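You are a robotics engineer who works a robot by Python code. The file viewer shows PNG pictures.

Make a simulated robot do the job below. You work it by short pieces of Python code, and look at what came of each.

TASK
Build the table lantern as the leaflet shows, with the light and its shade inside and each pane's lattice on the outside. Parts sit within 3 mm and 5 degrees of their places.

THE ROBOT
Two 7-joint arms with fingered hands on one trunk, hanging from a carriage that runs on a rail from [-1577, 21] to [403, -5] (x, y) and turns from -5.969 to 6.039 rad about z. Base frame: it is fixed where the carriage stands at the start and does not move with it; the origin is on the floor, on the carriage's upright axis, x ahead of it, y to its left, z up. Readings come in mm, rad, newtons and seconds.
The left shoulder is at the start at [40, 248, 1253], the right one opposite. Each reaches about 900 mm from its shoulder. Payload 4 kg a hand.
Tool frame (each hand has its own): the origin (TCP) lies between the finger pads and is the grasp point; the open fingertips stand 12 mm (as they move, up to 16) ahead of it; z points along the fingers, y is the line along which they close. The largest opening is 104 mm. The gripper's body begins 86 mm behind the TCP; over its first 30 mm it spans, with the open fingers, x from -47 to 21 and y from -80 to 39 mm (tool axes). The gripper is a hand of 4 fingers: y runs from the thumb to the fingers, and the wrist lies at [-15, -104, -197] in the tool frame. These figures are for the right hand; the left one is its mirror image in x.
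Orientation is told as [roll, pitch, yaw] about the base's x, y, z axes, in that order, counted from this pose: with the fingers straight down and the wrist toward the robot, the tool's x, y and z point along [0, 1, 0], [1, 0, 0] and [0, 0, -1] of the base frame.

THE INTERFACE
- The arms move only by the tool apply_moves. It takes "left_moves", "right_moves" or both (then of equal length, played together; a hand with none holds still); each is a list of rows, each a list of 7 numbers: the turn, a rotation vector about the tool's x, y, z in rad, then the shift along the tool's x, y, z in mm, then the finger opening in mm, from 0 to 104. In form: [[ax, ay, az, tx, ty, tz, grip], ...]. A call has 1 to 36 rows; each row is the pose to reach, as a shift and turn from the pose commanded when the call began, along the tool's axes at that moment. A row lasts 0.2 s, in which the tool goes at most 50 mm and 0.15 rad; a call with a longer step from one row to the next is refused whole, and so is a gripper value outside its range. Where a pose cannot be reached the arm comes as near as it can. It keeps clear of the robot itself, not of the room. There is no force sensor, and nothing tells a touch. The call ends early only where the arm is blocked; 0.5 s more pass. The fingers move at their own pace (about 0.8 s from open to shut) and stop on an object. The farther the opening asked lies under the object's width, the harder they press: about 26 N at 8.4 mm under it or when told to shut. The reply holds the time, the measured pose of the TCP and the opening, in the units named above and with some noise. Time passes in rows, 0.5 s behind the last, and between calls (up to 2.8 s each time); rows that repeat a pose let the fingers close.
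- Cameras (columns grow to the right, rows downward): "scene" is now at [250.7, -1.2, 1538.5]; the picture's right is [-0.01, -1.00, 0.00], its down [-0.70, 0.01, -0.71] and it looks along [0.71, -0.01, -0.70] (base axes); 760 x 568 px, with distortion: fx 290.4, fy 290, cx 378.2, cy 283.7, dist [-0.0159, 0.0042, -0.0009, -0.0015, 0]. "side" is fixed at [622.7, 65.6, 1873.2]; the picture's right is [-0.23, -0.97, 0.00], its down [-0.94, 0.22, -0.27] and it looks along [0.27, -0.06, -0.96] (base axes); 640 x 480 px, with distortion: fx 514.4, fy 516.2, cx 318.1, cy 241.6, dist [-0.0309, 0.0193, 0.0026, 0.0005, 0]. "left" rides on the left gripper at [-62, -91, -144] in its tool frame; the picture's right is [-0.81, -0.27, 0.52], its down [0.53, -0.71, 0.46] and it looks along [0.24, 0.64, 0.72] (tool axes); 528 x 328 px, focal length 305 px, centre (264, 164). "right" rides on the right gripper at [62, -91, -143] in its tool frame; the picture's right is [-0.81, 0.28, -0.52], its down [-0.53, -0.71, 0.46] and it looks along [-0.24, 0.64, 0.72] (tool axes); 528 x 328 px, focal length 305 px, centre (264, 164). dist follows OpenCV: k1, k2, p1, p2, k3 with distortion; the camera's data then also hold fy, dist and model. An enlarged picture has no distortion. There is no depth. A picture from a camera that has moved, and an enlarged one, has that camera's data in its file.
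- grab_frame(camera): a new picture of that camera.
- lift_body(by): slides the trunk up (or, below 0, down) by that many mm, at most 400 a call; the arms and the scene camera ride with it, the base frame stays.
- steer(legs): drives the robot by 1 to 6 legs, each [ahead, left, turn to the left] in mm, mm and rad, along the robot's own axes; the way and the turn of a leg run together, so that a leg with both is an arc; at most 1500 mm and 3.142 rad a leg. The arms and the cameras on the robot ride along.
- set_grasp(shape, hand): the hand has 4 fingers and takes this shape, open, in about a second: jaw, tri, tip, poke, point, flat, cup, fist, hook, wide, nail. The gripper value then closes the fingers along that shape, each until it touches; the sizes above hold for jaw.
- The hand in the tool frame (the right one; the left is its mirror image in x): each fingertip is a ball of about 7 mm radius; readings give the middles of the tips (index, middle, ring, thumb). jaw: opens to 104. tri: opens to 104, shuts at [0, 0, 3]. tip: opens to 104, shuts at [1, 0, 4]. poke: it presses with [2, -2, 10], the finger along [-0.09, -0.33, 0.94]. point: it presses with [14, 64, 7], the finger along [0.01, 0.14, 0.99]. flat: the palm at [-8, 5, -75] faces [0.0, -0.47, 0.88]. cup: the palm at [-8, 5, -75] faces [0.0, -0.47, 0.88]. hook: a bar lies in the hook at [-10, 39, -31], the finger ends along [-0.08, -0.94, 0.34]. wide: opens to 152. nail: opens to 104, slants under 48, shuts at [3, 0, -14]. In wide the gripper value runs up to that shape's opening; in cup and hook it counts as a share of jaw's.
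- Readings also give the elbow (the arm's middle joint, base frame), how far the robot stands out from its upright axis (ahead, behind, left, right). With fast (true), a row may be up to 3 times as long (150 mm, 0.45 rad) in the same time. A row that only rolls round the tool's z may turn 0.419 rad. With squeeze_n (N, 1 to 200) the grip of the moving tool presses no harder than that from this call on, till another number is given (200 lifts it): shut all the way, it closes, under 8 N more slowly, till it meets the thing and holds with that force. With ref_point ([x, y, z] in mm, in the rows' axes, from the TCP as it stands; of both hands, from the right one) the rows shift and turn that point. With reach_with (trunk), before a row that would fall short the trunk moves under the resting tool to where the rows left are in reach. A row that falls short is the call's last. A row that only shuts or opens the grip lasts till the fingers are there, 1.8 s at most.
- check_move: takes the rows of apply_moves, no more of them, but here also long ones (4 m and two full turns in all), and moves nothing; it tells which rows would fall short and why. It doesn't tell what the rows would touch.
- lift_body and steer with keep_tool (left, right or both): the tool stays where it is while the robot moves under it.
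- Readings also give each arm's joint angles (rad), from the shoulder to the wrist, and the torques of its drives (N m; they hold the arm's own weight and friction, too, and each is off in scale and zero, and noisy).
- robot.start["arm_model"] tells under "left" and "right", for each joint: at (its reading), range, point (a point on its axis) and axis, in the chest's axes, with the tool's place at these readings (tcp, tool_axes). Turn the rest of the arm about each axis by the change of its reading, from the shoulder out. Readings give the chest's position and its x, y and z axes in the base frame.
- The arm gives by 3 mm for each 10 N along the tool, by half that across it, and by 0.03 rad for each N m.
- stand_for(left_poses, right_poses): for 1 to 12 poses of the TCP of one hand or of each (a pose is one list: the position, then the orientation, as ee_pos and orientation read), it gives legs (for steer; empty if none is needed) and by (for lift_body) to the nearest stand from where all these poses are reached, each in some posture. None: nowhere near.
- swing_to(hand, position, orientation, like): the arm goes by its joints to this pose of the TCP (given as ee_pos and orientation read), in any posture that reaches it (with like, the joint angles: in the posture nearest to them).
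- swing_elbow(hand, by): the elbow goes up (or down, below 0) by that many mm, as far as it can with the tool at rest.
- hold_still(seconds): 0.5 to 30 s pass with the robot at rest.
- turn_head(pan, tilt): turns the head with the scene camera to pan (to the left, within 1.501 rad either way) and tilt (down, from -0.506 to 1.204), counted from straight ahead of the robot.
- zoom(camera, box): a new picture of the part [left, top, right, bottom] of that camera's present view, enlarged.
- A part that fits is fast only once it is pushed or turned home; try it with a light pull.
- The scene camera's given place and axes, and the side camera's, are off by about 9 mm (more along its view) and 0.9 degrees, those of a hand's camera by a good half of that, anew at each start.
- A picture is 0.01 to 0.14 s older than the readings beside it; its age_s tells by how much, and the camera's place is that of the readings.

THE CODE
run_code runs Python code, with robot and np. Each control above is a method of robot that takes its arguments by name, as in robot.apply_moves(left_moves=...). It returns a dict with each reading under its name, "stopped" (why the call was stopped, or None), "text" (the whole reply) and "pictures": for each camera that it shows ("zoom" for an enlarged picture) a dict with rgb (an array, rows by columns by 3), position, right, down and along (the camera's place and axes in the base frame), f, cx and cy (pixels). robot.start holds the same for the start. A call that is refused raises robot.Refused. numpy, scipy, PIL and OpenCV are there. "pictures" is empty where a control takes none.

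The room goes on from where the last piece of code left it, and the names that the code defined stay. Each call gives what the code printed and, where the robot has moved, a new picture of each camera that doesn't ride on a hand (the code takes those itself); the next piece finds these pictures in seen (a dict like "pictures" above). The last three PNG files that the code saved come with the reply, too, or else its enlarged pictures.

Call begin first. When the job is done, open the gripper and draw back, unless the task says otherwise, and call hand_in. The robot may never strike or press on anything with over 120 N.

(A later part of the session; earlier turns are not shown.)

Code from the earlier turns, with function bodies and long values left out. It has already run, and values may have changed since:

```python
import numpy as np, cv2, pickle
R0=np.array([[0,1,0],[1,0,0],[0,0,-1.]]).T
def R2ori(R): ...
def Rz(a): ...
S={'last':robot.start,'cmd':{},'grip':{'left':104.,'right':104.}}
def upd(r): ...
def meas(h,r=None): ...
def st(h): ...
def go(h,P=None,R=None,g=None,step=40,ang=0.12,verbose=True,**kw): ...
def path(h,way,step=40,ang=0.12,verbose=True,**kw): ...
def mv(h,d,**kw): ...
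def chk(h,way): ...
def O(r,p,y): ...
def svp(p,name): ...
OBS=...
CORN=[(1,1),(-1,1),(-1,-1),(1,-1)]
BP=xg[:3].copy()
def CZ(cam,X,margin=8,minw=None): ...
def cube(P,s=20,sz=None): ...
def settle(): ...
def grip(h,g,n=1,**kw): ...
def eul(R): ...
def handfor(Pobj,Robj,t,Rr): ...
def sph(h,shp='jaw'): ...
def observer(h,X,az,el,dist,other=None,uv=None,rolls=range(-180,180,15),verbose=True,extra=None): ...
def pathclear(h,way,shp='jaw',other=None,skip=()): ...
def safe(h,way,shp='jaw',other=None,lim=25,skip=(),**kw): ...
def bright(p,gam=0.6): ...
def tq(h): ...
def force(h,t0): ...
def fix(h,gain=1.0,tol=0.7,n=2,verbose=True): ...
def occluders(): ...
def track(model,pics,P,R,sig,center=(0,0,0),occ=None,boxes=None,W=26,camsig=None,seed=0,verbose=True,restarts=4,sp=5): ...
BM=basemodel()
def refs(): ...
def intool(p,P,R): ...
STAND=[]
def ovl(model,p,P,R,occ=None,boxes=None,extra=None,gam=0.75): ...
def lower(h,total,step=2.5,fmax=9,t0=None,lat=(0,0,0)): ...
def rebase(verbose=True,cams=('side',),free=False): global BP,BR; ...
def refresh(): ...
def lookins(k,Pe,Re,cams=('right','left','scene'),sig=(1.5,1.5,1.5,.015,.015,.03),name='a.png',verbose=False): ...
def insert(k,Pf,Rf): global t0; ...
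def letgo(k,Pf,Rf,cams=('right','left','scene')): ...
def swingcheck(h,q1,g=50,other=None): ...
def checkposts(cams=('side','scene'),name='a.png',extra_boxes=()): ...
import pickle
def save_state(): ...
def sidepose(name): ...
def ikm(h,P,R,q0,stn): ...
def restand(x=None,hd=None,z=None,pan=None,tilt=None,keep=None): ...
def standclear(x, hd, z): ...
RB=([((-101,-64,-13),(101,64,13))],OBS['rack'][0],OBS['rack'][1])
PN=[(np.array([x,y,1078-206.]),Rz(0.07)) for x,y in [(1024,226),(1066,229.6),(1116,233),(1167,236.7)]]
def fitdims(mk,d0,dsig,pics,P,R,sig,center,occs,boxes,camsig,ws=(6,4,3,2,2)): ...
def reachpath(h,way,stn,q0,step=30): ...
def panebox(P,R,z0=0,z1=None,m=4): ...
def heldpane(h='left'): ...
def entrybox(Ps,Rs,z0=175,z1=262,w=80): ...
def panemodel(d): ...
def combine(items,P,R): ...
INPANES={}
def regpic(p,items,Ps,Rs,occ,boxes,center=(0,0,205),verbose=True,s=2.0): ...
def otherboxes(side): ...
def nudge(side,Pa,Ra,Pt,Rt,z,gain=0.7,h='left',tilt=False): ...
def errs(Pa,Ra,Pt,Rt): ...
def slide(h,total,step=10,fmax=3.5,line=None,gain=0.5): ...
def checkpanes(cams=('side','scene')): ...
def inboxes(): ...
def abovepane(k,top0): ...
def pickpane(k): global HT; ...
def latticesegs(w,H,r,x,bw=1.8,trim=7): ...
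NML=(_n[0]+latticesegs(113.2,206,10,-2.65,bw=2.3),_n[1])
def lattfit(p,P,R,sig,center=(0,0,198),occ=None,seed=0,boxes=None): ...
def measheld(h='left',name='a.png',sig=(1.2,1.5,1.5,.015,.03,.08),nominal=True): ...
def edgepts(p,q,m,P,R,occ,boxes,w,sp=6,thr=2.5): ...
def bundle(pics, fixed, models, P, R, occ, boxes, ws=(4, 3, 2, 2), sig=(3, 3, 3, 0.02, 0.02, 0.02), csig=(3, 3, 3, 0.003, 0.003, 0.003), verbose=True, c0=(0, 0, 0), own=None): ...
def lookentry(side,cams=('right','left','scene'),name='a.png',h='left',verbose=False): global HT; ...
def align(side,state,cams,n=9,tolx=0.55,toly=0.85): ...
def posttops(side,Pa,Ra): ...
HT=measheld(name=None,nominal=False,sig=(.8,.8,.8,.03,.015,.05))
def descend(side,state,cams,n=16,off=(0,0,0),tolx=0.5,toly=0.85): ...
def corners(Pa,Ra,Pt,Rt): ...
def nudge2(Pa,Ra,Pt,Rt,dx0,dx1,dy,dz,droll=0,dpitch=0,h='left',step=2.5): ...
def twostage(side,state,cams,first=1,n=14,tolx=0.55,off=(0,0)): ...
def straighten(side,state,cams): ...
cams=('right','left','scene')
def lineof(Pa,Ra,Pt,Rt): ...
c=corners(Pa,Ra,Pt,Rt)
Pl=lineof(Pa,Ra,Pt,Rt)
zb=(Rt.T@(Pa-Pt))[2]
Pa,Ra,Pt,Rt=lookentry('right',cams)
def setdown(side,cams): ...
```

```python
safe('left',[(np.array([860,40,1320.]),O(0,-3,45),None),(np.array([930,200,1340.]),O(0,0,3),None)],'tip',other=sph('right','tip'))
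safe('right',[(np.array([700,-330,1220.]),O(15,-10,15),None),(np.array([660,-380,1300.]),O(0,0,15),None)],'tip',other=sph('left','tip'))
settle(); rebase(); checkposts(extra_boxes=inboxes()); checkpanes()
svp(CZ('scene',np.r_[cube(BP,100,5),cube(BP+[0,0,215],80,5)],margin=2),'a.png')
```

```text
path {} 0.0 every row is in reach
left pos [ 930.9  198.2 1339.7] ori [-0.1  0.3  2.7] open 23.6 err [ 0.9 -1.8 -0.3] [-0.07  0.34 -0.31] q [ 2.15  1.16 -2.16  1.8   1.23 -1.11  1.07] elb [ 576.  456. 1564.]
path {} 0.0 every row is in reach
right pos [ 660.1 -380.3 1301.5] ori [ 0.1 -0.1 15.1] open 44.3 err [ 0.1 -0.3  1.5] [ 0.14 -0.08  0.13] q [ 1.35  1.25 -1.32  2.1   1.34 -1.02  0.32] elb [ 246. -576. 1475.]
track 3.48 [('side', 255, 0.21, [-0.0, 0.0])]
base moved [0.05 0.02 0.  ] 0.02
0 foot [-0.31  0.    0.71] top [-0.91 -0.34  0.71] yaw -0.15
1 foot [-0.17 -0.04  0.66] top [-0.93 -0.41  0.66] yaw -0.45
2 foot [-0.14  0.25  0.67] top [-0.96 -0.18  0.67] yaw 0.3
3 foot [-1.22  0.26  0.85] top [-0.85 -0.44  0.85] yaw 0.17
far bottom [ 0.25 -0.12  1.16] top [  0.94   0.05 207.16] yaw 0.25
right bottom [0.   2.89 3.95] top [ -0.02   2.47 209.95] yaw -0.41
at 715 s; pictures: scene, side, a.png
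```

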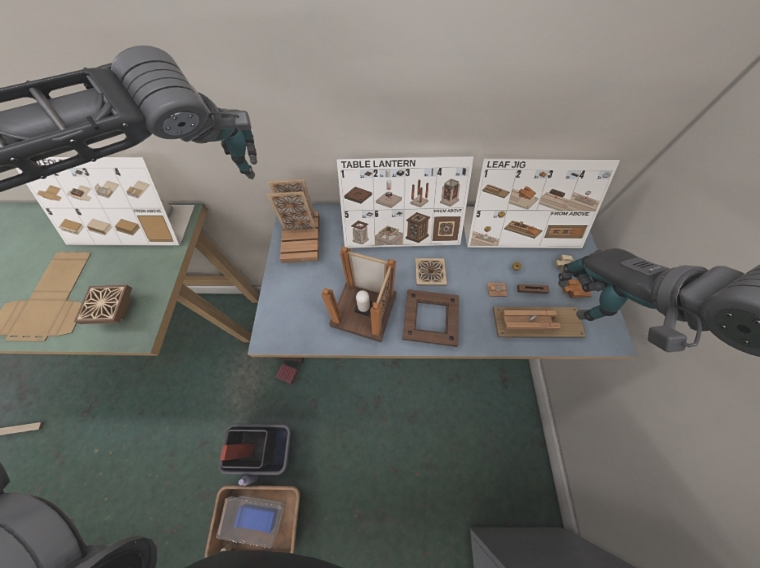

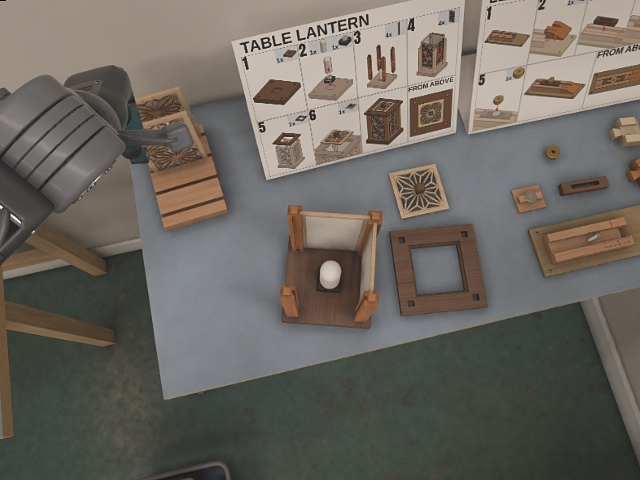

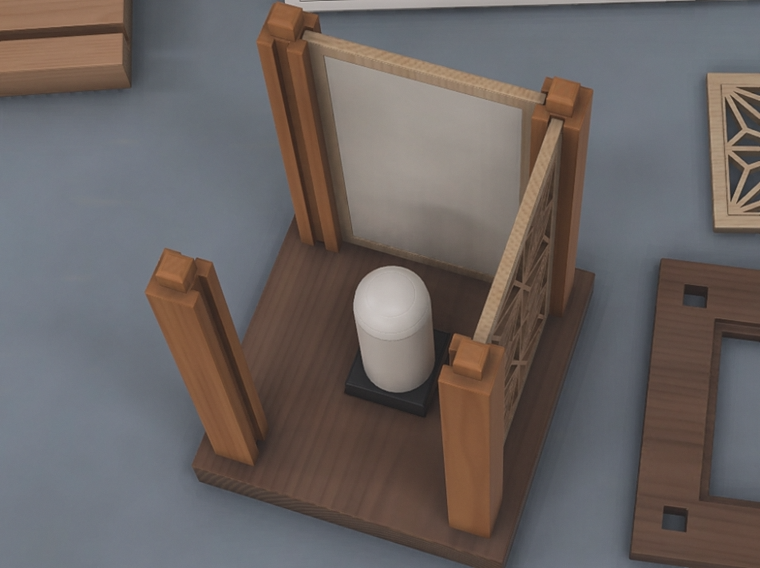

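```python
for l in standclear(385,-0.15,1560)[::2]: print(l)
restand(385,-0.15,1560,0.2,1.2)
def abovepane(k,top0):
    safe('left',[(np.array(top0)+[-20,0,150],O(0,0,3.6),24),(np.array(top0)+[0,0,50],O(0,0,3.6),24)],'tip',other=sph('right','tip'))
    fix('left',verbose=False)
    R=Rz(np.radians(3.7)); P=np.array(top0)-R@[0,0,206]
    pl=CZ('left',panebox(P,R,100),margin=10); occ=occluders()
    Pa,Ra,sc=lattfit(pl,P,R,(3,2.5,1.5,.005,.02,.01),occ=occ,boxes=[RB])
    Pa,Ra=track(NML,[pl],Pa,Ra,(.5,.5,.5,.003,.003,.005),(0,0,150),occ,[RB],camsig={'left':1e-5},W=6,restarts=1)
    print('top',Pa+Ra@[0,0,206],eul(Ra),sc); svp(dict(rgb=ovl(NML,pl,Pa,Ra,occ,[RB])),'a.png')
    return Pa,Ra
PN[2]=abovepane(2,[1117,234,1077.])
```

```text
{'left': ('wall', 283), 'right': ('rwall', 169)}
{'left': ('wall', 215), 'right': ('rwall', 169)}
{'left': ('wall', 148), 'right': ('rwall', 169)}
{'left': ('wall', 164), 'right': ('rwall', 171)}
{'left': ('wall', 184), 'right': ('rwall', 175)}
stand [379.6, -10.8, -0.156] [381.2, -5.5, 1559.7]
left pos [1028.2  294.8 1405.5] ori [ 0.1  0.2 11.3] open 23.6 err [0. 0. 0.] [ 0. -0.  0.] q [ 2.15  1.16 -2.16  1.8   1.22 -1.11  1.07] elb [ 637.  493. 1632.]
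right pos [ 846.7 -319.  1365.7] ori [ 0.2 -0.1 23.6] open 44.3 err [0. 0. 0.] [-0.  0. -0.] q [ 1.38  1.25 -1.36  2.1   1.35 -1.01  0.32] elb [ 463. -570. 1542.]
path {'pane2': 39, 'pane3': 45} 0.0 every row is in reach
left pos [1117.3  231.9 1123.1] ori [-0.2 -0.1  3.5] open 23.7 err [ 0.3 -2.1 -3.9] [-0.22 -0.13 -0.11] q [ 1.44  0.68 -2.11  1.13  1.01 -0.55  1.2 ] elb [ 748.  375. 1517.]
track 5.52 [('left', 1415, 0.15, [-0.0, -0.0])]
top [1115.49  234.43 1076.7 ] [ 0.04 -1.18  3.68] 15.119914323088523
at 725 s; pictures: scene, side, a.png
```

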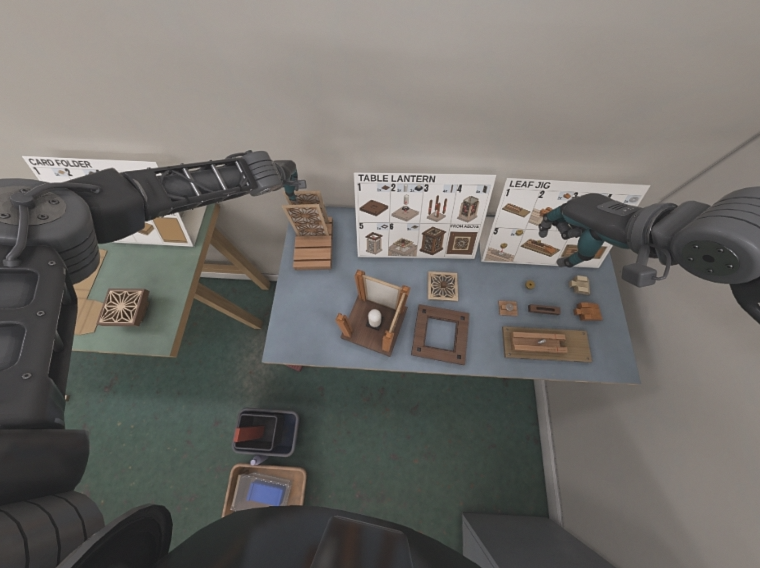

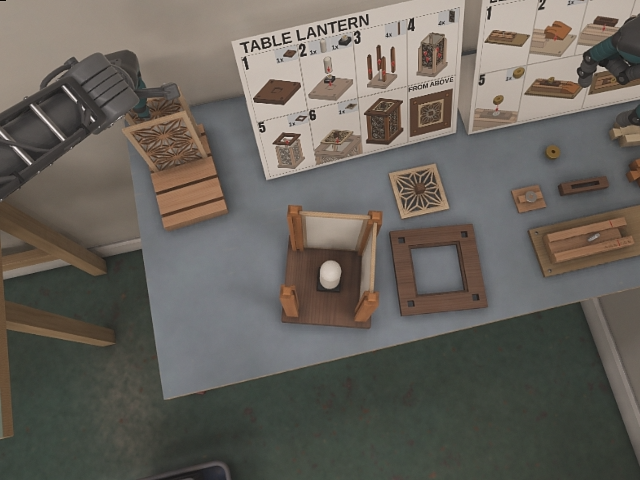

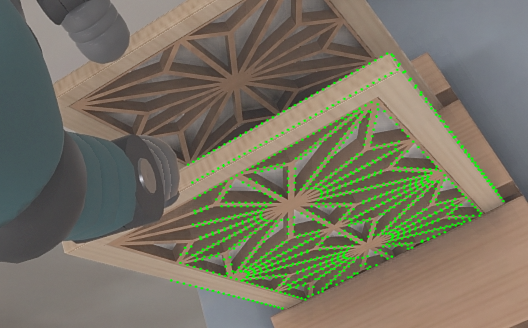

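```python
def pickpane(k,sq=15):
    global HT
    Pa,Ra=PN[k]; top=Pa+Ra@[0,0,206]; aim=top+[0.5,0,0]
    Rg=O(0,0,eul(Ra)[2])
    go('left',aim+[0,0,30],Rg,22,verbose=False); fix('left',verbose=False)
    go('left',aim+[0,0,-4.5],Rg,22,step=10,verbose=False); fix('left')
    for it in range(2):
        pl=CZ('left',panebox(Pa,Ra,100),margin=10); occ=occluders()
        Pb,Rb,sc=lattfit(pl,Pa,Ra,(1.5,1.5,1.5,.005,.005,.005),occ=occ,boxes=[RB])
        Pb,Rb=track(NML,[pl],Pb,Rb,(.5,.5,.5,.003,.003,.005),(0,0,150),occ,[RB],camsig={'left':1e-5},W=6,restarts=1,verbose=False)
        t,Rr=intool(pl,Pb+Rb@[0,0,206],Rb); print('top in tool',t,eul(R0@Rr))
        d=t-np.array([0,-0.5,-5.0])
        if np.abs(d).max()<1.2 or it: break
        assert np.abs(d).max()<6; mv('left',Rg@d,verbose=False); settle()
    assert abs(t[0])<4 and abs(t[1])<5 and -8<t[2]<-2.5
    t0=tq('left'); grip('left',0,squeeze_n=sq); settle(); print(S['last']['left_opening'],S['last']['left_fingertips'],force('left',t0))
    up=Pa+[0,0,206]; mv('left',np.r_[(up-aim)[:2]*0.8,8],step=4,verbose=False); print(force('left',t0)); mv('left',[0,0,32],step=6,verbose=False); print(S['last']['left_opening'],S['last']['left_fingertips'],force('left',t0))
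    OBS.pop('pane%d'%k)
    for i in range(3):
        upd(robot.hold_still(seconds=1.5)); HT=measheld()
pickpane(2)
```

```text
left pos [1113.8  234.3 1072.9] ori [-0.1 -0.2  3.4] open 22.7 err [-2.19 -0.13  0.7 ] [-0.1  -0.24 -0.24] q [ 1.32  0.61 -2.08  0.99  0.98 -0.48  1.22] elb [ 750.  356. 1478.]
top in tool [ 0.88 -1.32 -1.89] [ 0.13 -0.96  0.36]
top in tool [-0.19 -1.1  -4.77] [ 0.17 -0.95  0.32]
1.5 [[-0.2, 5.5, 3.9], [9.0, -3.4, -54.3], [24.8, -7.0, -61.9], [0.1, -8.8, 2.4]] [ 1.2  0.4 -1.5]
[ 2.26  0.41 -2.55]
1.4 [[-0.2, 5.5, 3.9], [7.8, -2.9, -58.3], [25.0, -5.1, -65.3], [-0.1, -9.0, 3.0]] [ 2.18  0.71 -2.43]
score 15.8 in tool: top [-0.1  -1.07 -4.93] bottom [  2.1   -8.89 200.91] rot [ 0.43  2.22 -4.75]  world eul [ 0.22  2.48 -1.3 ]
score 16.5 in tool: top [-0.31 -1.17 -5.07] bottom [  1.77  -8.76 200.78] rot [ 0.43  2.15 -4.05]  world eul [ 0.22  2.4  -0.59]
score 16.0 in tool: top [-0.29 -1.14 -5.01] bottom [  1.77  -8.74 200.84] rot [ 0.42  2.15 -4.04]  world eul [ 0.22  2.41 -0.59]
at 741 s; pictures: scene, side, a.png
```

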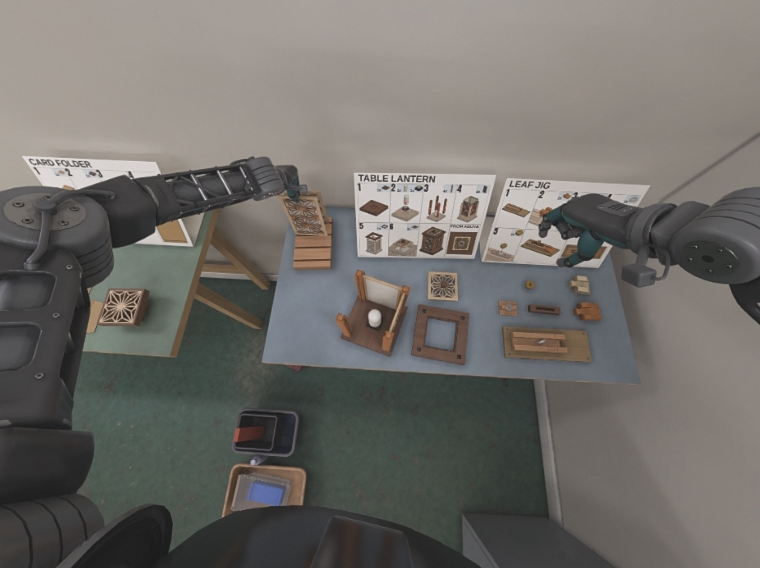

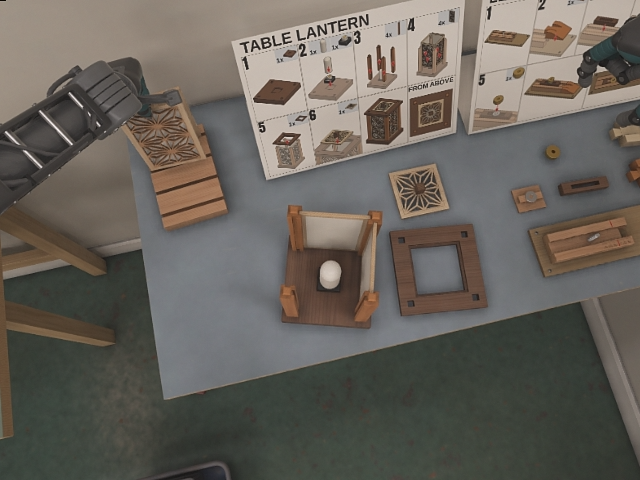

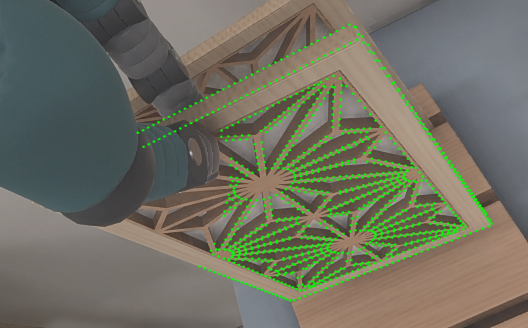

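```python
path('left',[(S['cmd']['left'][0]+[-6,0,30],None,None),(np.array([1085,230,1260.]),None,None),(np.array([1010,210,1350.]),None,None)],step=20)
Pl_,Rl_=sidepose('left'); Ph,Rh=handfor(Pl_+[0,0,250],Rl_,*HT); print(Ph,np.degrees(R2ori(Rh)))
way=[(np.array([920,140,1350.]),Rz(np.radians(50))@Rh,None),(Ph,Rh,None),(Ph-[0,0,250],Rh,None)]
print(pathclear('left',way,'tip',sph('right','tip'))); t=chk('left',way); print(t); assert 'every row' in t
path('left',way[:2],step=20,ang=0.07); fix('left'); HT=measheld()
oth=sph('left','tip')+[(c-[0,0,250],r) for c,r in sph('left','tip')]+[(c-[0,0,125],r) for c,r in sph('left','tip')]
Xo=Pl_+[0,0,215]
for az,el,d in [(-108,25,400),(-120,25,400),(-135,25,400),(-150,25,400)]:
    o=observer('right',Xo,az,el,d,other=oth)
    if o: print(az,el,d,pathclear('right',[(o[0],o[1],None)],'tip',sph('left','tip')),chk('right',[(o[0],o[1],None)]).split('\n')[0])
```

```text
left pos [1011.9  210.  1351.5] ori [0.  0.2 3.6] open 1.7 err [1.9 0.  1.5] [-0.01  0.17 -0.07] q [ 1.9   1.07 -2.02  1.88  1.07 -1.07  1.2 ] elb [ 677.  476. 1614.]
[ 828.95   56.36 1340.44] [  -0.57   -2.11 -104.22]
({'post0': 21, 'post1': 41, 'p_far': 36}, np.float64(0.0))
every row is in reach
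left fingertips at the last pose, as now bent (base frame): [[826.0, 51.0, 1088.0], [839.0, 58.0, 1151.0], [855.0, 56.0, 1156.0], [831.0, 65.0, 1089.0]]
left pos [ 827.5   56.3 1341.1] ori [  -0.6   -2.2 -104.1] open 1.7 err [-1.45 -0.06  0.66] [-0.1   0.08  0.11] q [ 1.76  1.01 -1.87  1.99  2.15 -0.93 -0.92] elb [ 692.  462. 1591.]
left pos [ 829.5   57.2 1339. ] ori [  -0.7   -2.3 -104.6] open 1.7 err [ 0.55  0.84 -1.44] [-0.14  0.15 -0.41] q [ 1.76  1.   -1.87  1.98  2.16 -0.93 -0.94] elb [ 693.  457. 1592.]
score 17.0 in tool: top [-0.49 -1.3  -5.05] bottom [  1.1   -9.91 200.77] rot [ 0.29  2.42 -3.56]  world eul [  -0.32    0.11 -108.23]
observer [ 815.99 -180.36 1165.12] [ 37. -21.  32.] clear 85 margin 0.76 [ 0.37  0.88 -0.85  1.7   2.1  -0.63 -0.76]
-108 25 400 ({}, np.float64(0.0)) every row is in reach
observer [ 774.75 -171.53 1175.36] [ 29. -27.  28.] clear 100 margin 0.53 [ 1.1   1.13 -1.89  1.99  0.97  0.21  0.52]
-120 25 400 ({}, np.float64(0.0)) every row is in reach
observer [ 699.16 -145.06 1154.89] [ 45. -14.  -2.] clear 91 margin 0.3 [ 0.77  1.18 -1.82  2.21  2.12  0.51 -0.4 ]
-135 25 400 ({}, np.float64(0.0)) every row is in reach
observer [ 612.77  -55.05 1136.77] [ 70.  26. -38.] clear 73 margin 0.27 [ 0.17  0.9  -1.62  2.24  2.2   0.98  0.11]
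-150 25 400 ({}, np.float64(0.0)) every row is in reach
at 752 s; pictures: scene, side, a.png
```

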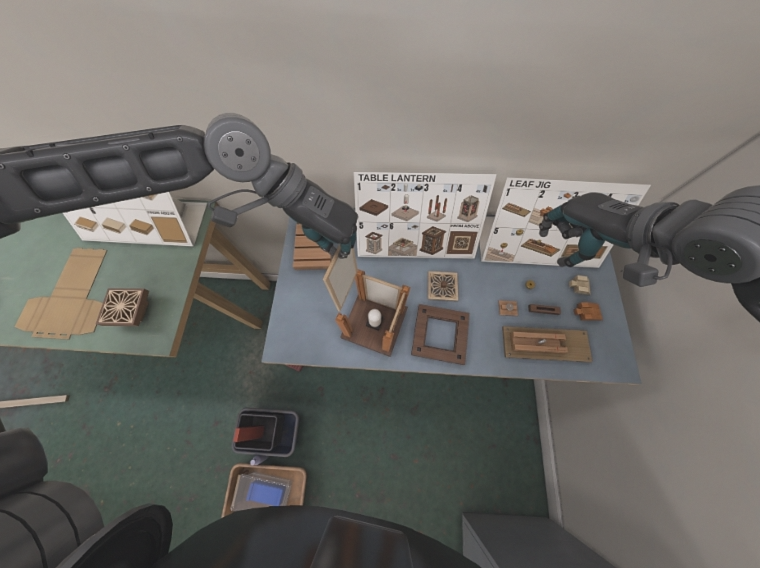

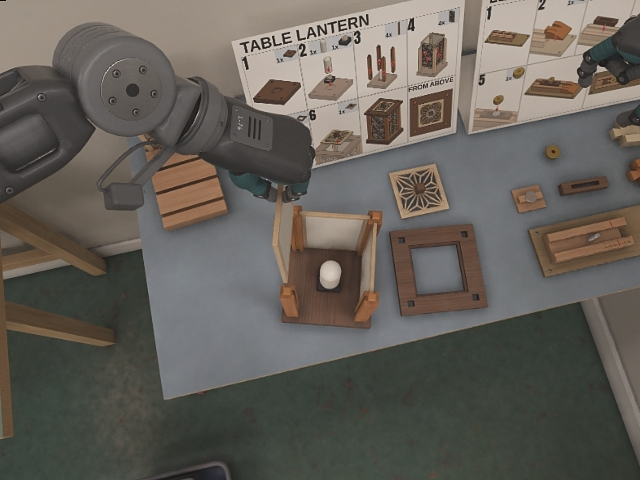

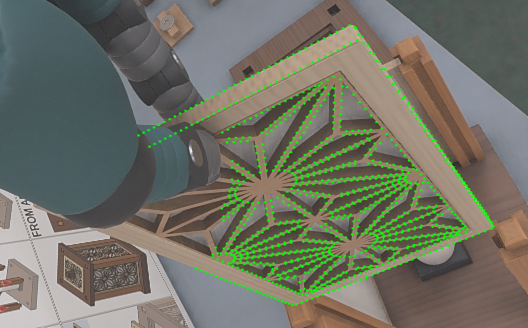

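```python
o=observer('right',Xo,-112,25,400,other=oth)
safe('right',[(o[0],o[1],None)],'tip',other=sph('left','tip')); settle()
Ph,Rh=handfor(Pl_+[0,0,232],Rl_,*HT); go('left',Ph,Rh,step=10,verbose=False); fix('left')
cams=('right','left','side','scene')
Pa,Ra,Pt,Rt=lookentry('left',cams,verbose=True)
pt=posttops('left',Pa,Ra)
```

```text
observer [ 809.38 -175.93 1178.96] [ 26. -28.  38.] clear 96 margin 0.7 [ 0.3   0.92 -0.79  1.81  2.05 -0.55 -0.91]
path {} 0.0 every row is in reach
right pos [ 804.8 -175.2 1176.2] ori [ 26.2 -28.2  38.6] open 44.3 err [-4.58  0.73 -2.76] [-0.07 -0.07  0.04] q [ 0.51  1.02 -1.09  1.82  2.35 -0.42 -1.11] elb [ 446. -528. 1401.]
left pos [ 828.7   54.2 1320.9] ori [  -0.3   -2.1 -104.6] open 1.7 err [-0.4  -1.93 -1.52] [ 0.22 -0.22  0.09] q [ 1.74  0.99 -1.9   1.98  2.14 -0.89 -0.95] elb [ 696.  458. 1587.]
  reg right [ 3.68 -0.02  0.58] refcam right 344 [0.08 0.05 0.02] [ 0.17 -0.24 -0.05] 0.35
  reg side [ 0.47 -0.49  0.58] refcam side 416 [-0.06 -0.16  0.09] [-0.18  0.07 -0.09] 0.42
  reg scene [-0.08  0.36  0.06] refcam scene 602 [-0.05  0.06  0.06] [0.03 0.06 0.01] 0.26
track 4.83 [('right', 248, 0.2, [-0.0, -0.0]), ('side', 307, 0.57, [-0.2, 0.0]), ('scene', 348, 0.41, [0.2, 0.0])]
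  raw [ -0.02  -0.42 232.23] outside cams [  0.13  -0.48 232.34]
  bundle [('right', 205, 0.14, 287, 0.37), ('left', 1488, 0.12, 287, 0.29), ('side', 255, 0.46, 348, 0.38), ('scene', 289, 0.27, 502, 0.27), ('left', 1174, 0.2, 200, 0.18)]
pane rel [  0.15  -0.46 232.25] [0.16 0.32 0.07] top [  1.32  -1.04 438.24] inhand [ 0.36  2.5  -3.6 ] -5.1
track 4.67 [('right', 270, 0.38, [-0.0, -0.0]), ('left', 211, 0.25, [0.0, -0.0]), ('side', 206, 0.36, [-0.0, 0.0]), ('scene', 196, 0.2, [0.0, -0.0])]
 post 0 top [  0.04  64.26 206.55] yaw 0.22
track 4.74 [('right', 347, 0.46, [0.0, 0.0]), ('left', 157, 0.77, [0.0, -0.0]), ('side', 212, 0.33, [-0.0, 0.0]), ('scene', 173, 0.25, [-0.0, 0.0])]
 post 1 top [  0.08 -64.09 206.7 ] yaw -0.26
at 758 s; pictures: scene, side, a.png
```

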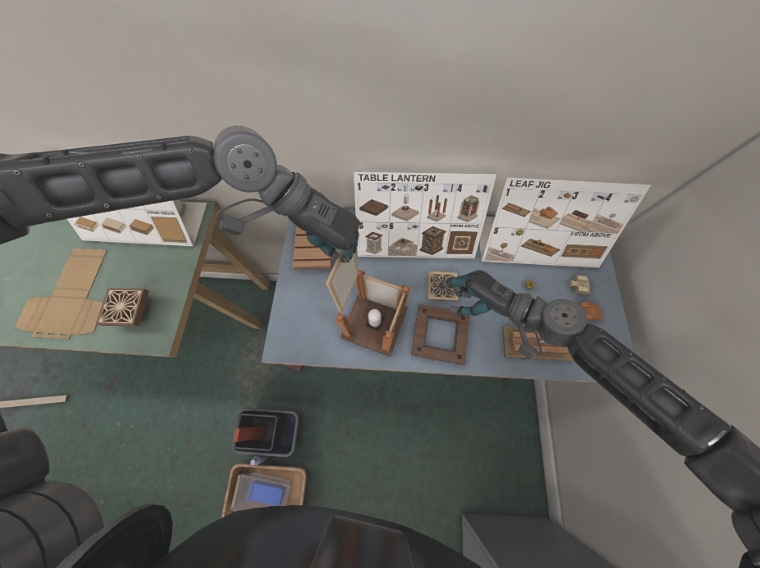

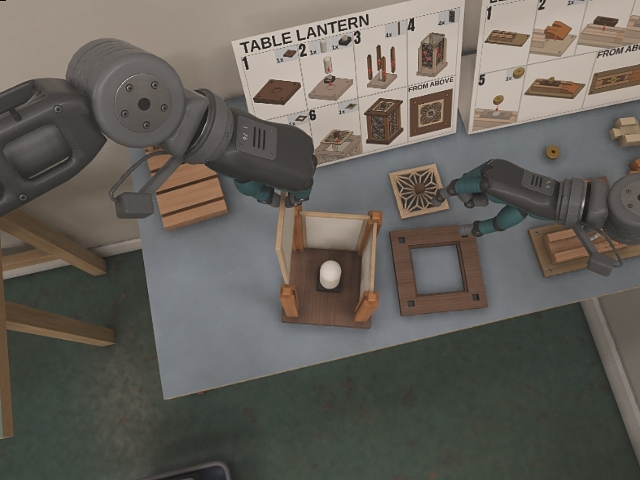

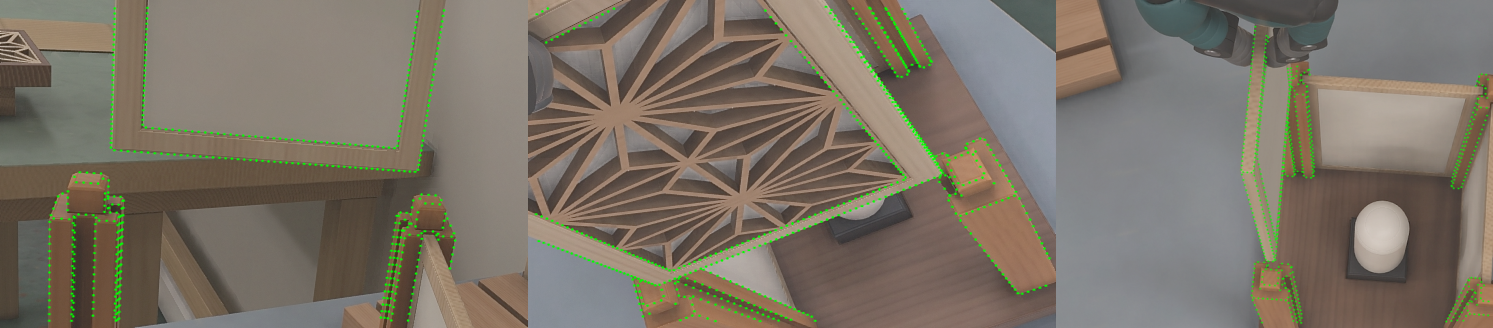

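```python
def prep(side,state,cams,first):
    Pa,Ra,Pt,Rt=state; sg=1 if first==1 else -1
    for z in (224,221.5):
        c=corners(Pa,Ra,Pt,Rt); ang=eul(Rt.T@Ra); y=(c[0][1]+c[1][1])/2
        nudge2(Pa,Ra,Pt,Rt,-.8*c[0][0],-.8*c[1][0],-.8*(y+0.25*sg),z-(c[0][2]+c[1][2])/2,(-1.9*sg-ang[0]) if z==224 else 0,-ang[1] if z==224 else 0)
        Pa,Ra,Pt,Rt=lookentry(side,cams)
    return Pa,Ra,Pt,Rt
stt=prep('left',(Pa,Ra,Pt,Rt),cams,0)
(Pa,Ra,Pt,Rt),ok=twostage('left',stt,cams,first=0,off=(0.05,0.05),n=16)
```

```text
pane rel [  1.26  -0.81 223.92] [ 1.76 -0.1   0.07] top [  0.93  -7.13 429.83] inhand [ 0.25  2.52 -3.59] -5.2
pane rel [ -0.42   0.49 222.07] [ 1.74 -0.1   0.07] top [ -0.78  -5.77 427.97] inhand [ 0.24  2.5  -3.6 ] -5.3
   stage 1 x [-0.4  -0.53] y 0.44 z [220.35 223.79]
pane rel [ -0.76   1.42 217.8 ] [ 1.75 -0.1   0.03] top [ -1.12  -4.88 423.7 ] inhand [ 0.25  2.51 -3.6 ] -5.2
   stage 1 x [-0.77 -0.84] y 1.37 z [216.07 219.53]
pane rel [ -0.22   0.42 213.45] [ 1.74 -0.12 -0.44] top [ -0.71  -5.84 419.36] inhand [ 0.24  2.51 -3.6 ] -5.3
   stage 1 x [-0.7   0.16] y 0.37 z [211.73 215.17]
pane rel [  0.82   0.68 211.39] [ 1.74 -0.12  0.05] top [  0.39  -5.56 417.29] inhand [ 0.24  2.52 -3.6 ] -5.3
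   stage 1 x [0.82 0.72] y 0.63 z [209.67 213.1 ]
pane rel [ -0.18   0.3  210.16] [ 1.75 -0.11  0.08] top [ -0.58  -6.   416.06] inhand [ 0.24  2.53 -3.6 ] -5.2
   stage 1 x [-0.15 -0.31] y 0.25 z [208.43 211.89]
pane rel [ -0.15   0.29 208.08] [ 1.75 -0.13  0.07] top [ -0.61  -6.01 413.98] inhand [ 0.25  2.52 -3.6 ] -5.3
   stage 1 x [-0.13 -0.27] y 0.24 z [206.35 209.81]
pane rel [ -0.15   0.28 205.93] [ 1.75 -0.13  0.06] top [ -0.62  -6.02 411.84] inhand [ 0.24  2.52 -3.6 ] -5.2
   stage 2 x [-0.14 -0.27] y 0.23 z [204.2  207.66]
pane rel [ -0.33   0.76 204.46] [ 1.75 -0.12  0.05] top [ -0.76  -5.54 410.36] inhand [ 0.25  2.52 -3.6 ] -5.2
   stage 2 x [-0.32 -0.43] y 0.71 z [202.73 206.19]
pane rel [ -0.3    0.57 202.23] [ 1.68 -0.15  0.03] top [ -0.83  -5.48 408.14] inhand [ 0.19  2.5  -3.62] -5.2
   stage 2 x [-0.31 -0.39] y 0.52 z [200.57 203.89]
in
at 770 s; pictures: scene, side, a.png
```

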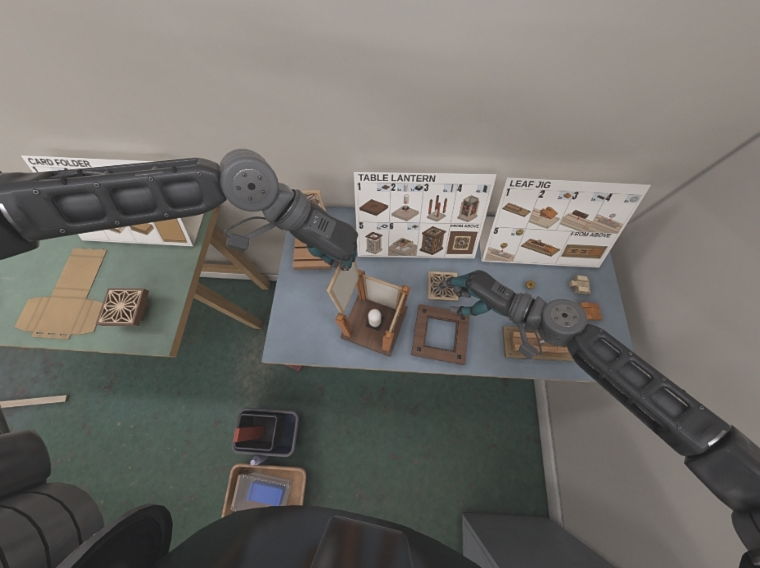

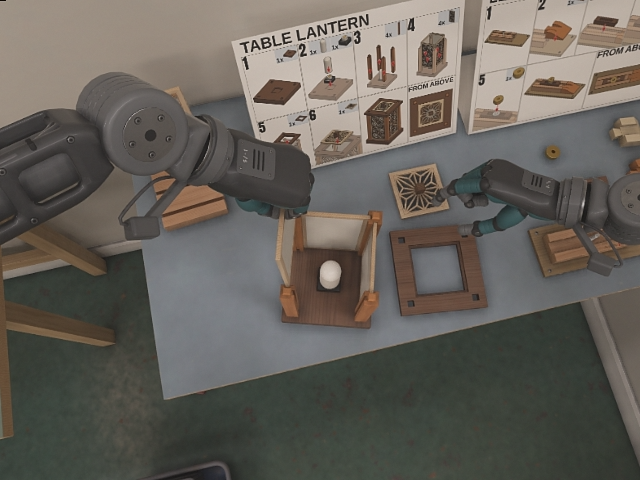

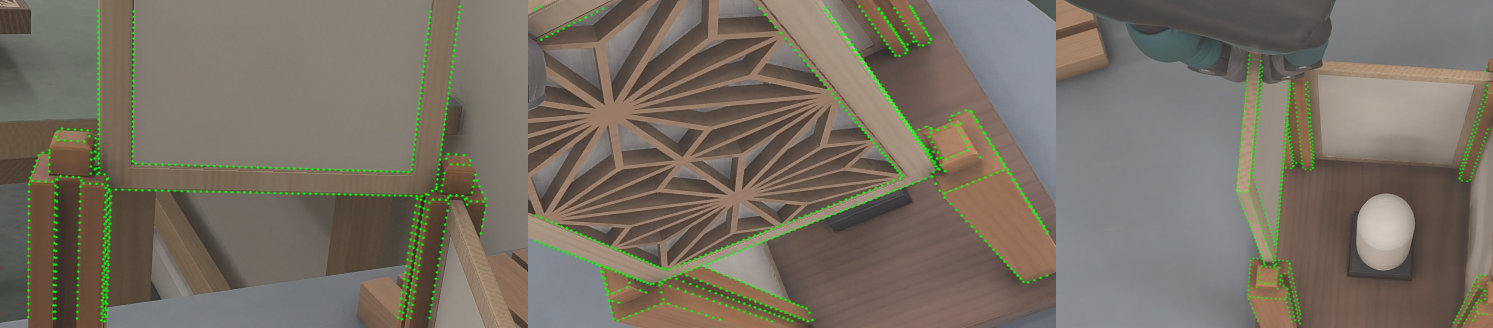

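```python
Pa,Ra,Pt,Rt=straighten('left',(Pa,Ra,Pt,Rt),cams)
print(pathclear('left',[(S['cmd']['left'][0]-[0,0,195],None,None)],'tip',sph('right','tip')),chk('left',[(S['cmd']['left'][0]-[0,0,197],None,None)]).split('\n')[0])
Pl=lineof(Pa,Ra,Pt,Rt); slide('left',20,5,line=Pl); slide('left',60,10,line=Pl)
Pa,Ra,Pt,Rt=lookentry('left',cams)
e=Rt.T@(Pa-Pt); assert np.abs(e[:2]).max()<2.5
Pl=lineof(Pa,Ra,Pt,Rt); zb=e[2]; z0=meas('left')[0][2]
slide('left',zb-8,11,line=Pl); print('height now',zb-(z0-meas('left')[0][2]))
Pa,Ra,Pt,Rt=lookentry('left',cams); st('left')
```

```text
[ 0.26 -0.6  -0.61]
pane rel [ -0.32   0.54 198.19] [ 0.98 -0.01  0.05] top [ -0.37  -2.98 404.16] inhand [ 0.14  2.36 -3.59] -5.2
[-0.42  0.78  0.88]
pane rel [ -0.3    0.43 193.84] [ 0.18 -0.2   0.04] top [ -1.03  -0.21 399.83] inhand [ 0.34  2.53 -3.6 ] -5.0
({'post0': 20, 'post1': 42, 'p_far': 35}, np.float64(0.0)) every row is in reach
5 dz 3.4 e [2.2 0.8] F [ 0.2 -0.5 -0.9]
10 dz 5.2 e [-0.2  1.4] F [-0.5  0.4  1.5]
15 dz 6.2 e [ 0.4 -1.6] F [0.1 0.4 0.2]
20 dz 5.4 e [0.  0.4] F [0.5 0.1 0.1]
10 dz 9.4 e [0.4 1. ] F [-0.3 -0.3 -1.2]
20 dz 10.3 e [ 0.4 -2.8] F [-0.  -0.1  0.6]
30 dz 8.7 e [-0.8  1.1] F [-0.1 -0.1  0.5]
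40 dz 9.8 e [-1.2  0.3] F [ 0.1  0.1 -0.1]
50 dz 11.4 e [-0.9  1. ] F [ 0.2  0.1 -0.3]
60 dz 11.2 e [-0.3 -0.1] F [-0. -0.  0.]
pane rel [ -0.19   0.61 112.89] [0.12 0.32 0.1 ] top [  0.95   0.19 318.89] inhand [ 0.26  3.17 -3.44] -5.0
11 dz 10.1 e [ 0.6 -0.2] F [-0.4 -0.1 -0. ]
22 dz 10.2 e [-0.   0.5] F [ 0.2 -0.4 -0.2]
33 dz 10.7 e [-0.5  0.7] F [0.7 0.1 0.2]
44 dz 9.2 e [ 1.2 -0.1] F [-0.5 -0.4 -0.9]
55 dz 12.2 e [ 2.1 -0.9] F [ 0.1 -0.6  0.6]
66 dz 12.2 e [-1.8 -0.8] F [-0.   0.6  0.2]
77 dz 10.2 e [0.2 0.8] F [-0.1  0.  -0.1]
88 dz 10.0 e [ 0.4 -0.2] F [ 0.2 -0.6 -0.9]
99 dz 10.6 e [ 0.9 -1.9] F [ 0.1 -0.2  0.7]
105 dz 6.2 e [-1.1  1.1] F [ 0.1 -1.1 -1.4]
height now 11.290028627722322
pane rel [-0.23 -0.17  9.12] [ 0.11  0.21 -0.23] top [  0.52  -0.57 215.12] inhand [ 0.47  2.81 -3.65] -5.3
left pos [ 828.6   57.2 1100.7] ori [  -0.3   -2.7 -104.6] open 1.7 err [ 0.52 -0.88  0.83] [-0.1  -0.13  0.13] q [ 1.34  0.82 -2.    1.69  2.12 -0.6  -1.28] elb [ 722.  416. 1487.]
at 792 s; pictures: scene, side, a.png
```

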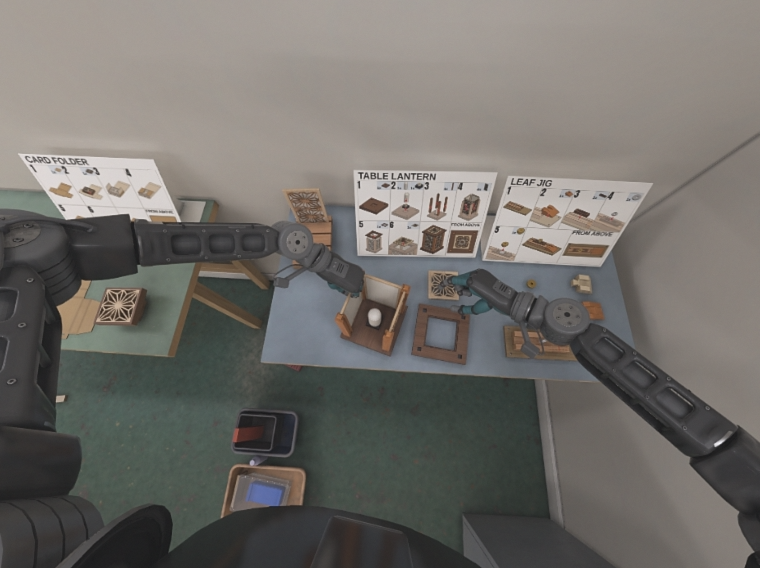

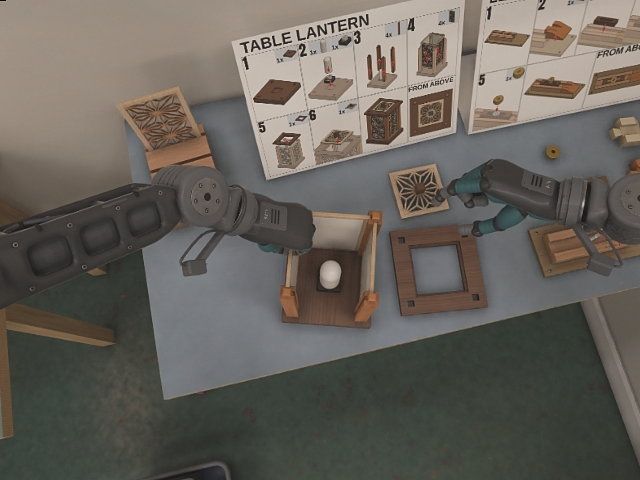

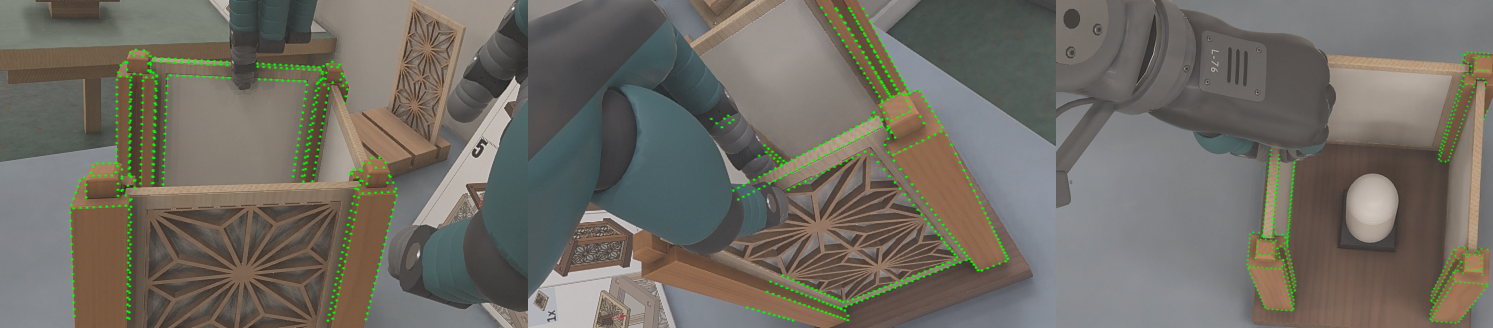

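```python
mv('left',[0,0,-2],verbose=False)
setdown('left',cams)
safe('left',[(np.array([920,140,1330.]),O(0,0,-50),None),(np.array([1050,220,1300.]),O(0,0,3.6),None)],'tip',other=sph('right','tip'))
settle(); rebase(); checkposts(extra_boxes=inboxes()); checkpanes()
z=CZ('right',np.r_[cube(BP+[0,0,200],80,25)],margin=2); svp(bright(z,0.8),'b.png')
```

```text
(2, np.float64(4.4), [0.3, -0.1, 0.1])
    (4, np.float64(3.5), [0.2, 0.1, -0.1])
    (6, np.float64(5.7), [0.2, -1.4, -1.7])
    (8, np.float64(7.2), [0.9, -1.0, 1.3])
    (10, np.float64(7.9), [0.9, -1.4, 4.9])
pane rel [-0.05 -0.3  -0.44] [-0.01 -0.03 -0.12] top [ -0.17  -0.25 205.56] inhand [ 0.05  2.75 -3.7 ] -5.5
left pos [ 828.2   56.7 1272.3] ori [  -0.2   -2.5 -104.6] open 23.4 err [ 0.12 -1.38  3.73] [ 0.04 -0.29  0.08] q [ 1.64  0.98 -1.92  1.95  2.09 -0.82 -1.01] elb [ 700.  451. 1563.]
path {} 0.0 every row is in reach
left pos [1051.7  218.7 1300.8] ori [0.  0.1 3.7] open 23.4 err [ 1.7 -1.3  0.8] [-0.    0.06  0.07] q [ 1.83  0.98 -2.08  1.71  1.06 -0.93  1.19] elb [ 698.  453. 1604.]
track 3.97 [('side', 265, 0.21, [0.0, 0.0])]
base moved [-0.78 -2.37  0.  ] -0.04
0 foot [-0.75  2.79  0.43] top [-0.75  2.    0.43] yaw -0.16
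1 foot [-0.29  2.6   0.26] top [-1.    2.19  0.26] yaw -0.03
2 foot [-0.09  2.7   0.32] top [-0.82  2.17  0.32] yaw 0.47
3 foot [0.1  2.56 0.38] top [-0.6   2.04  0.37] yaw 0.32
far bottom [ 0.08 -0.15  1.09] top [  0.67   0.3  207.08] yaw 0.12
right bottom [0.07 0.05 7.64] top [  0.33   1.89 213.63] yaw -0.33
left bottom [ 0.2  -0.91  4.72] top [  0.25  -1.02 210.72] yaw -0.09
at 806 s; pictures: scene, side, a.png, b.png
```

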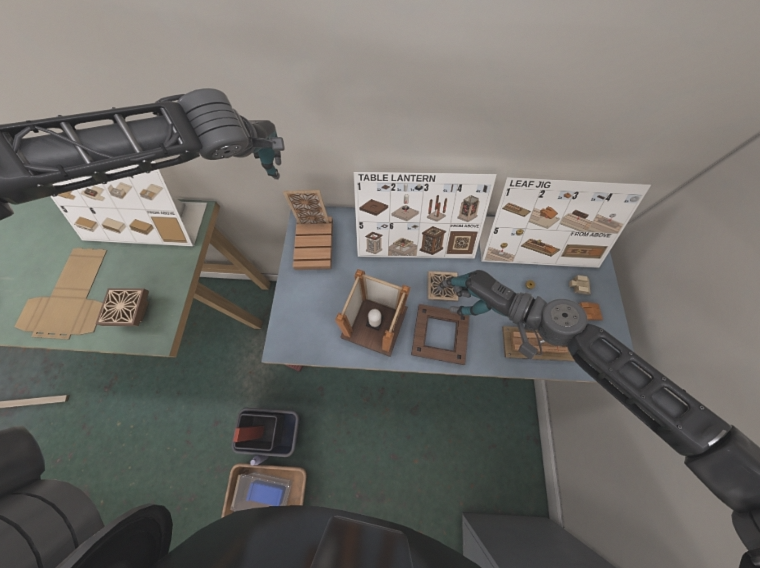

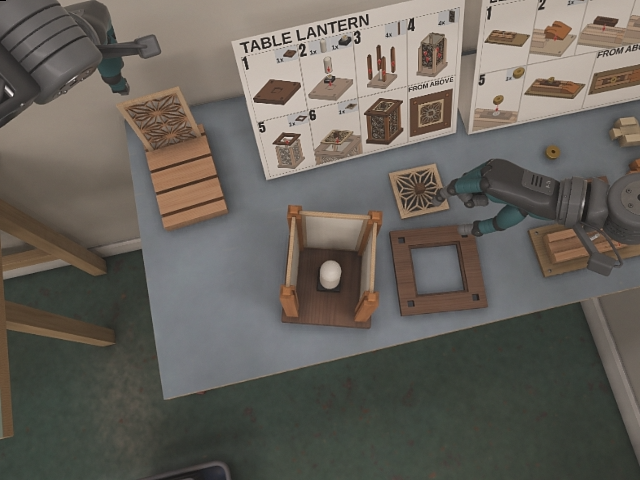

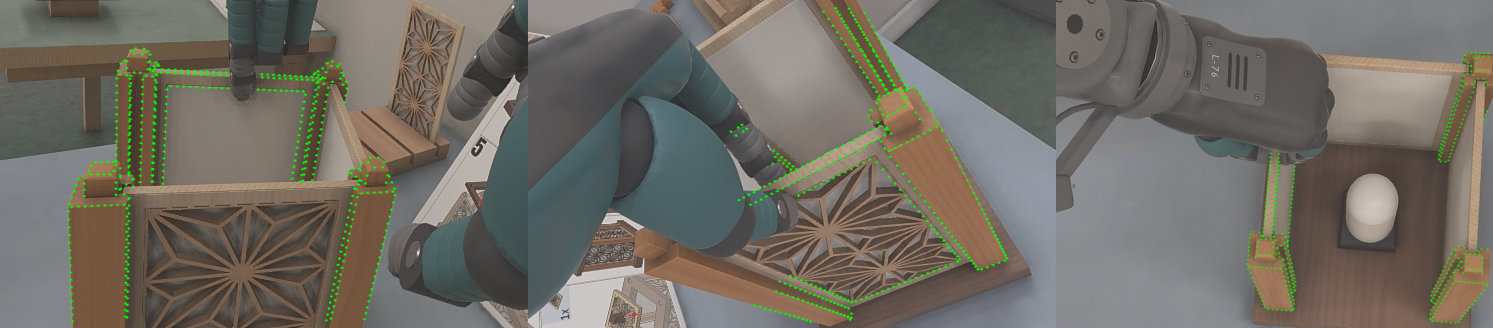

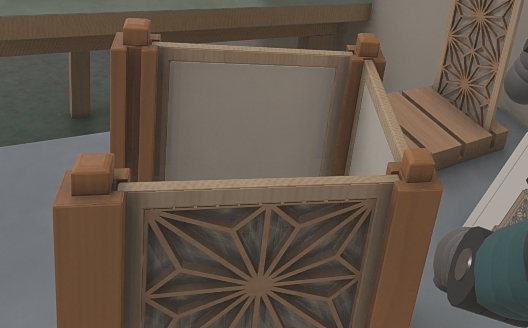

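```python
s_=pickle.load(open('state.pkl','rb')); BP=s_['BP']; BR=s_['BR']
OBS['base']=(BP-[0,0,13],BR,np.array([85,85,13.])); OBS['light']=(BP+[0,0,49],BR,np.array([22,22,49.])); refresh()
for k in INPANES: INPANES[k]=sidepose(k)
X=np.array([BP+BR@[a*95,b*95,-10] for a,b in CORN]); occ=occluders(); p=CZ('side',X,margin=3)
Pb,Rb=track(BM,[p],BP,BR,(2,2,.01,1e-4,1e-4,.02),occ=occ,boxes=STAND+inboxes(),camsig={'side':1e-6}); print(Pb-BP,eul(BR.T@Rb))
checkposts(extra_boxes=inboxes())
svp(dict(rgb=ovl(BM,p,BP,BR,occ,STAND+inboxes())),'a.png')
```

```text
track 4.73 [('side', 227, 0.16, [0.0, 0.0])]
[ 0.02 -0.06  0.  ] [ 0.   -0.    0.01]
0 foot [0.01 0.56 0.49] top [-0.69 -0.39  0.49] yaw -0.05
1 foot [-0.19  0.1   0.33] top [-0.88 -0.26  0.33] yaw -0.05
2 foot [0.   0.17 0.32] top [-0.78 -0.25  0.32] yaw 0.38
3 foot [-0.6   0.29  0.46] top [-0.65 -0.42  0.46] yaw 0.31
at 806 s; pictures: a.png
```

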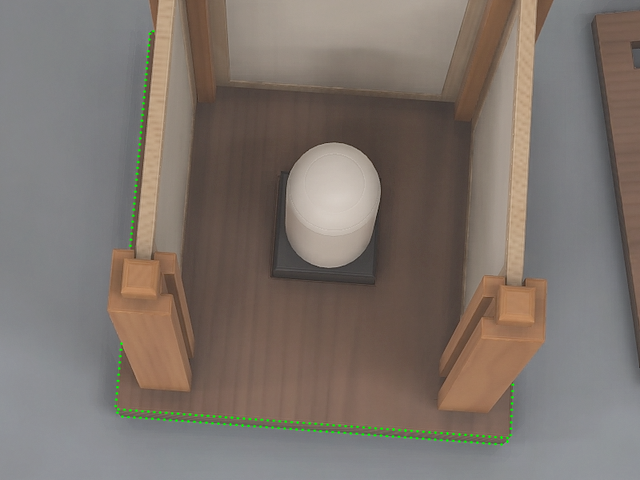

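```python
safe('right',[(np.array([810,-260,1280.]),O(10,-10,30),None),(np.array([830,-330,1350.]),O(0,0,23),None)],'tip',other=sph('left','tip'))
print(chk('left',[(np.array([1168,237,1072.]),O(0,0,3.6),None)]).split('\n')[0])
PN[3]=abovepane(3,[1166,237.5,1076.7])
```

```text
path {} 0.0 every row is in reach
right pos [ 830.2 -331.5 1349.8] ori [ 0.4  0.1 23. ] open 44.3 err [ 0.2 -1.5 -0.2] [0.32 0.26 0.03] q [ 1.34  1.32 -1.36  2.13  1.33 -0.97  0.31] elb [ 446. -574. 1540.]
every row is in reach
path {'wall': 49, 'pane3': 38} 0.0 every row is in reach
left pos [1168.1  236.7 1126.9] ori [ 0.1 -0.1  3.5] open 23.4 err [ 2.1 -0.8  0.2] [ 0.12 -0.05 -0.1 ] q [ 1.36  0.53 -2.01  0.78  1.32 -0.52  0.82] elb [ 762.  329. 1486.]
track 5.43 [('left', 1372, 0.15, [-0.0, -0.0])]
top [1163.82  239.11 1074.87] [-0.02 -1.16  3.77] 13.856949486128784
at 812 s; pictures: scene, side, a.png
```

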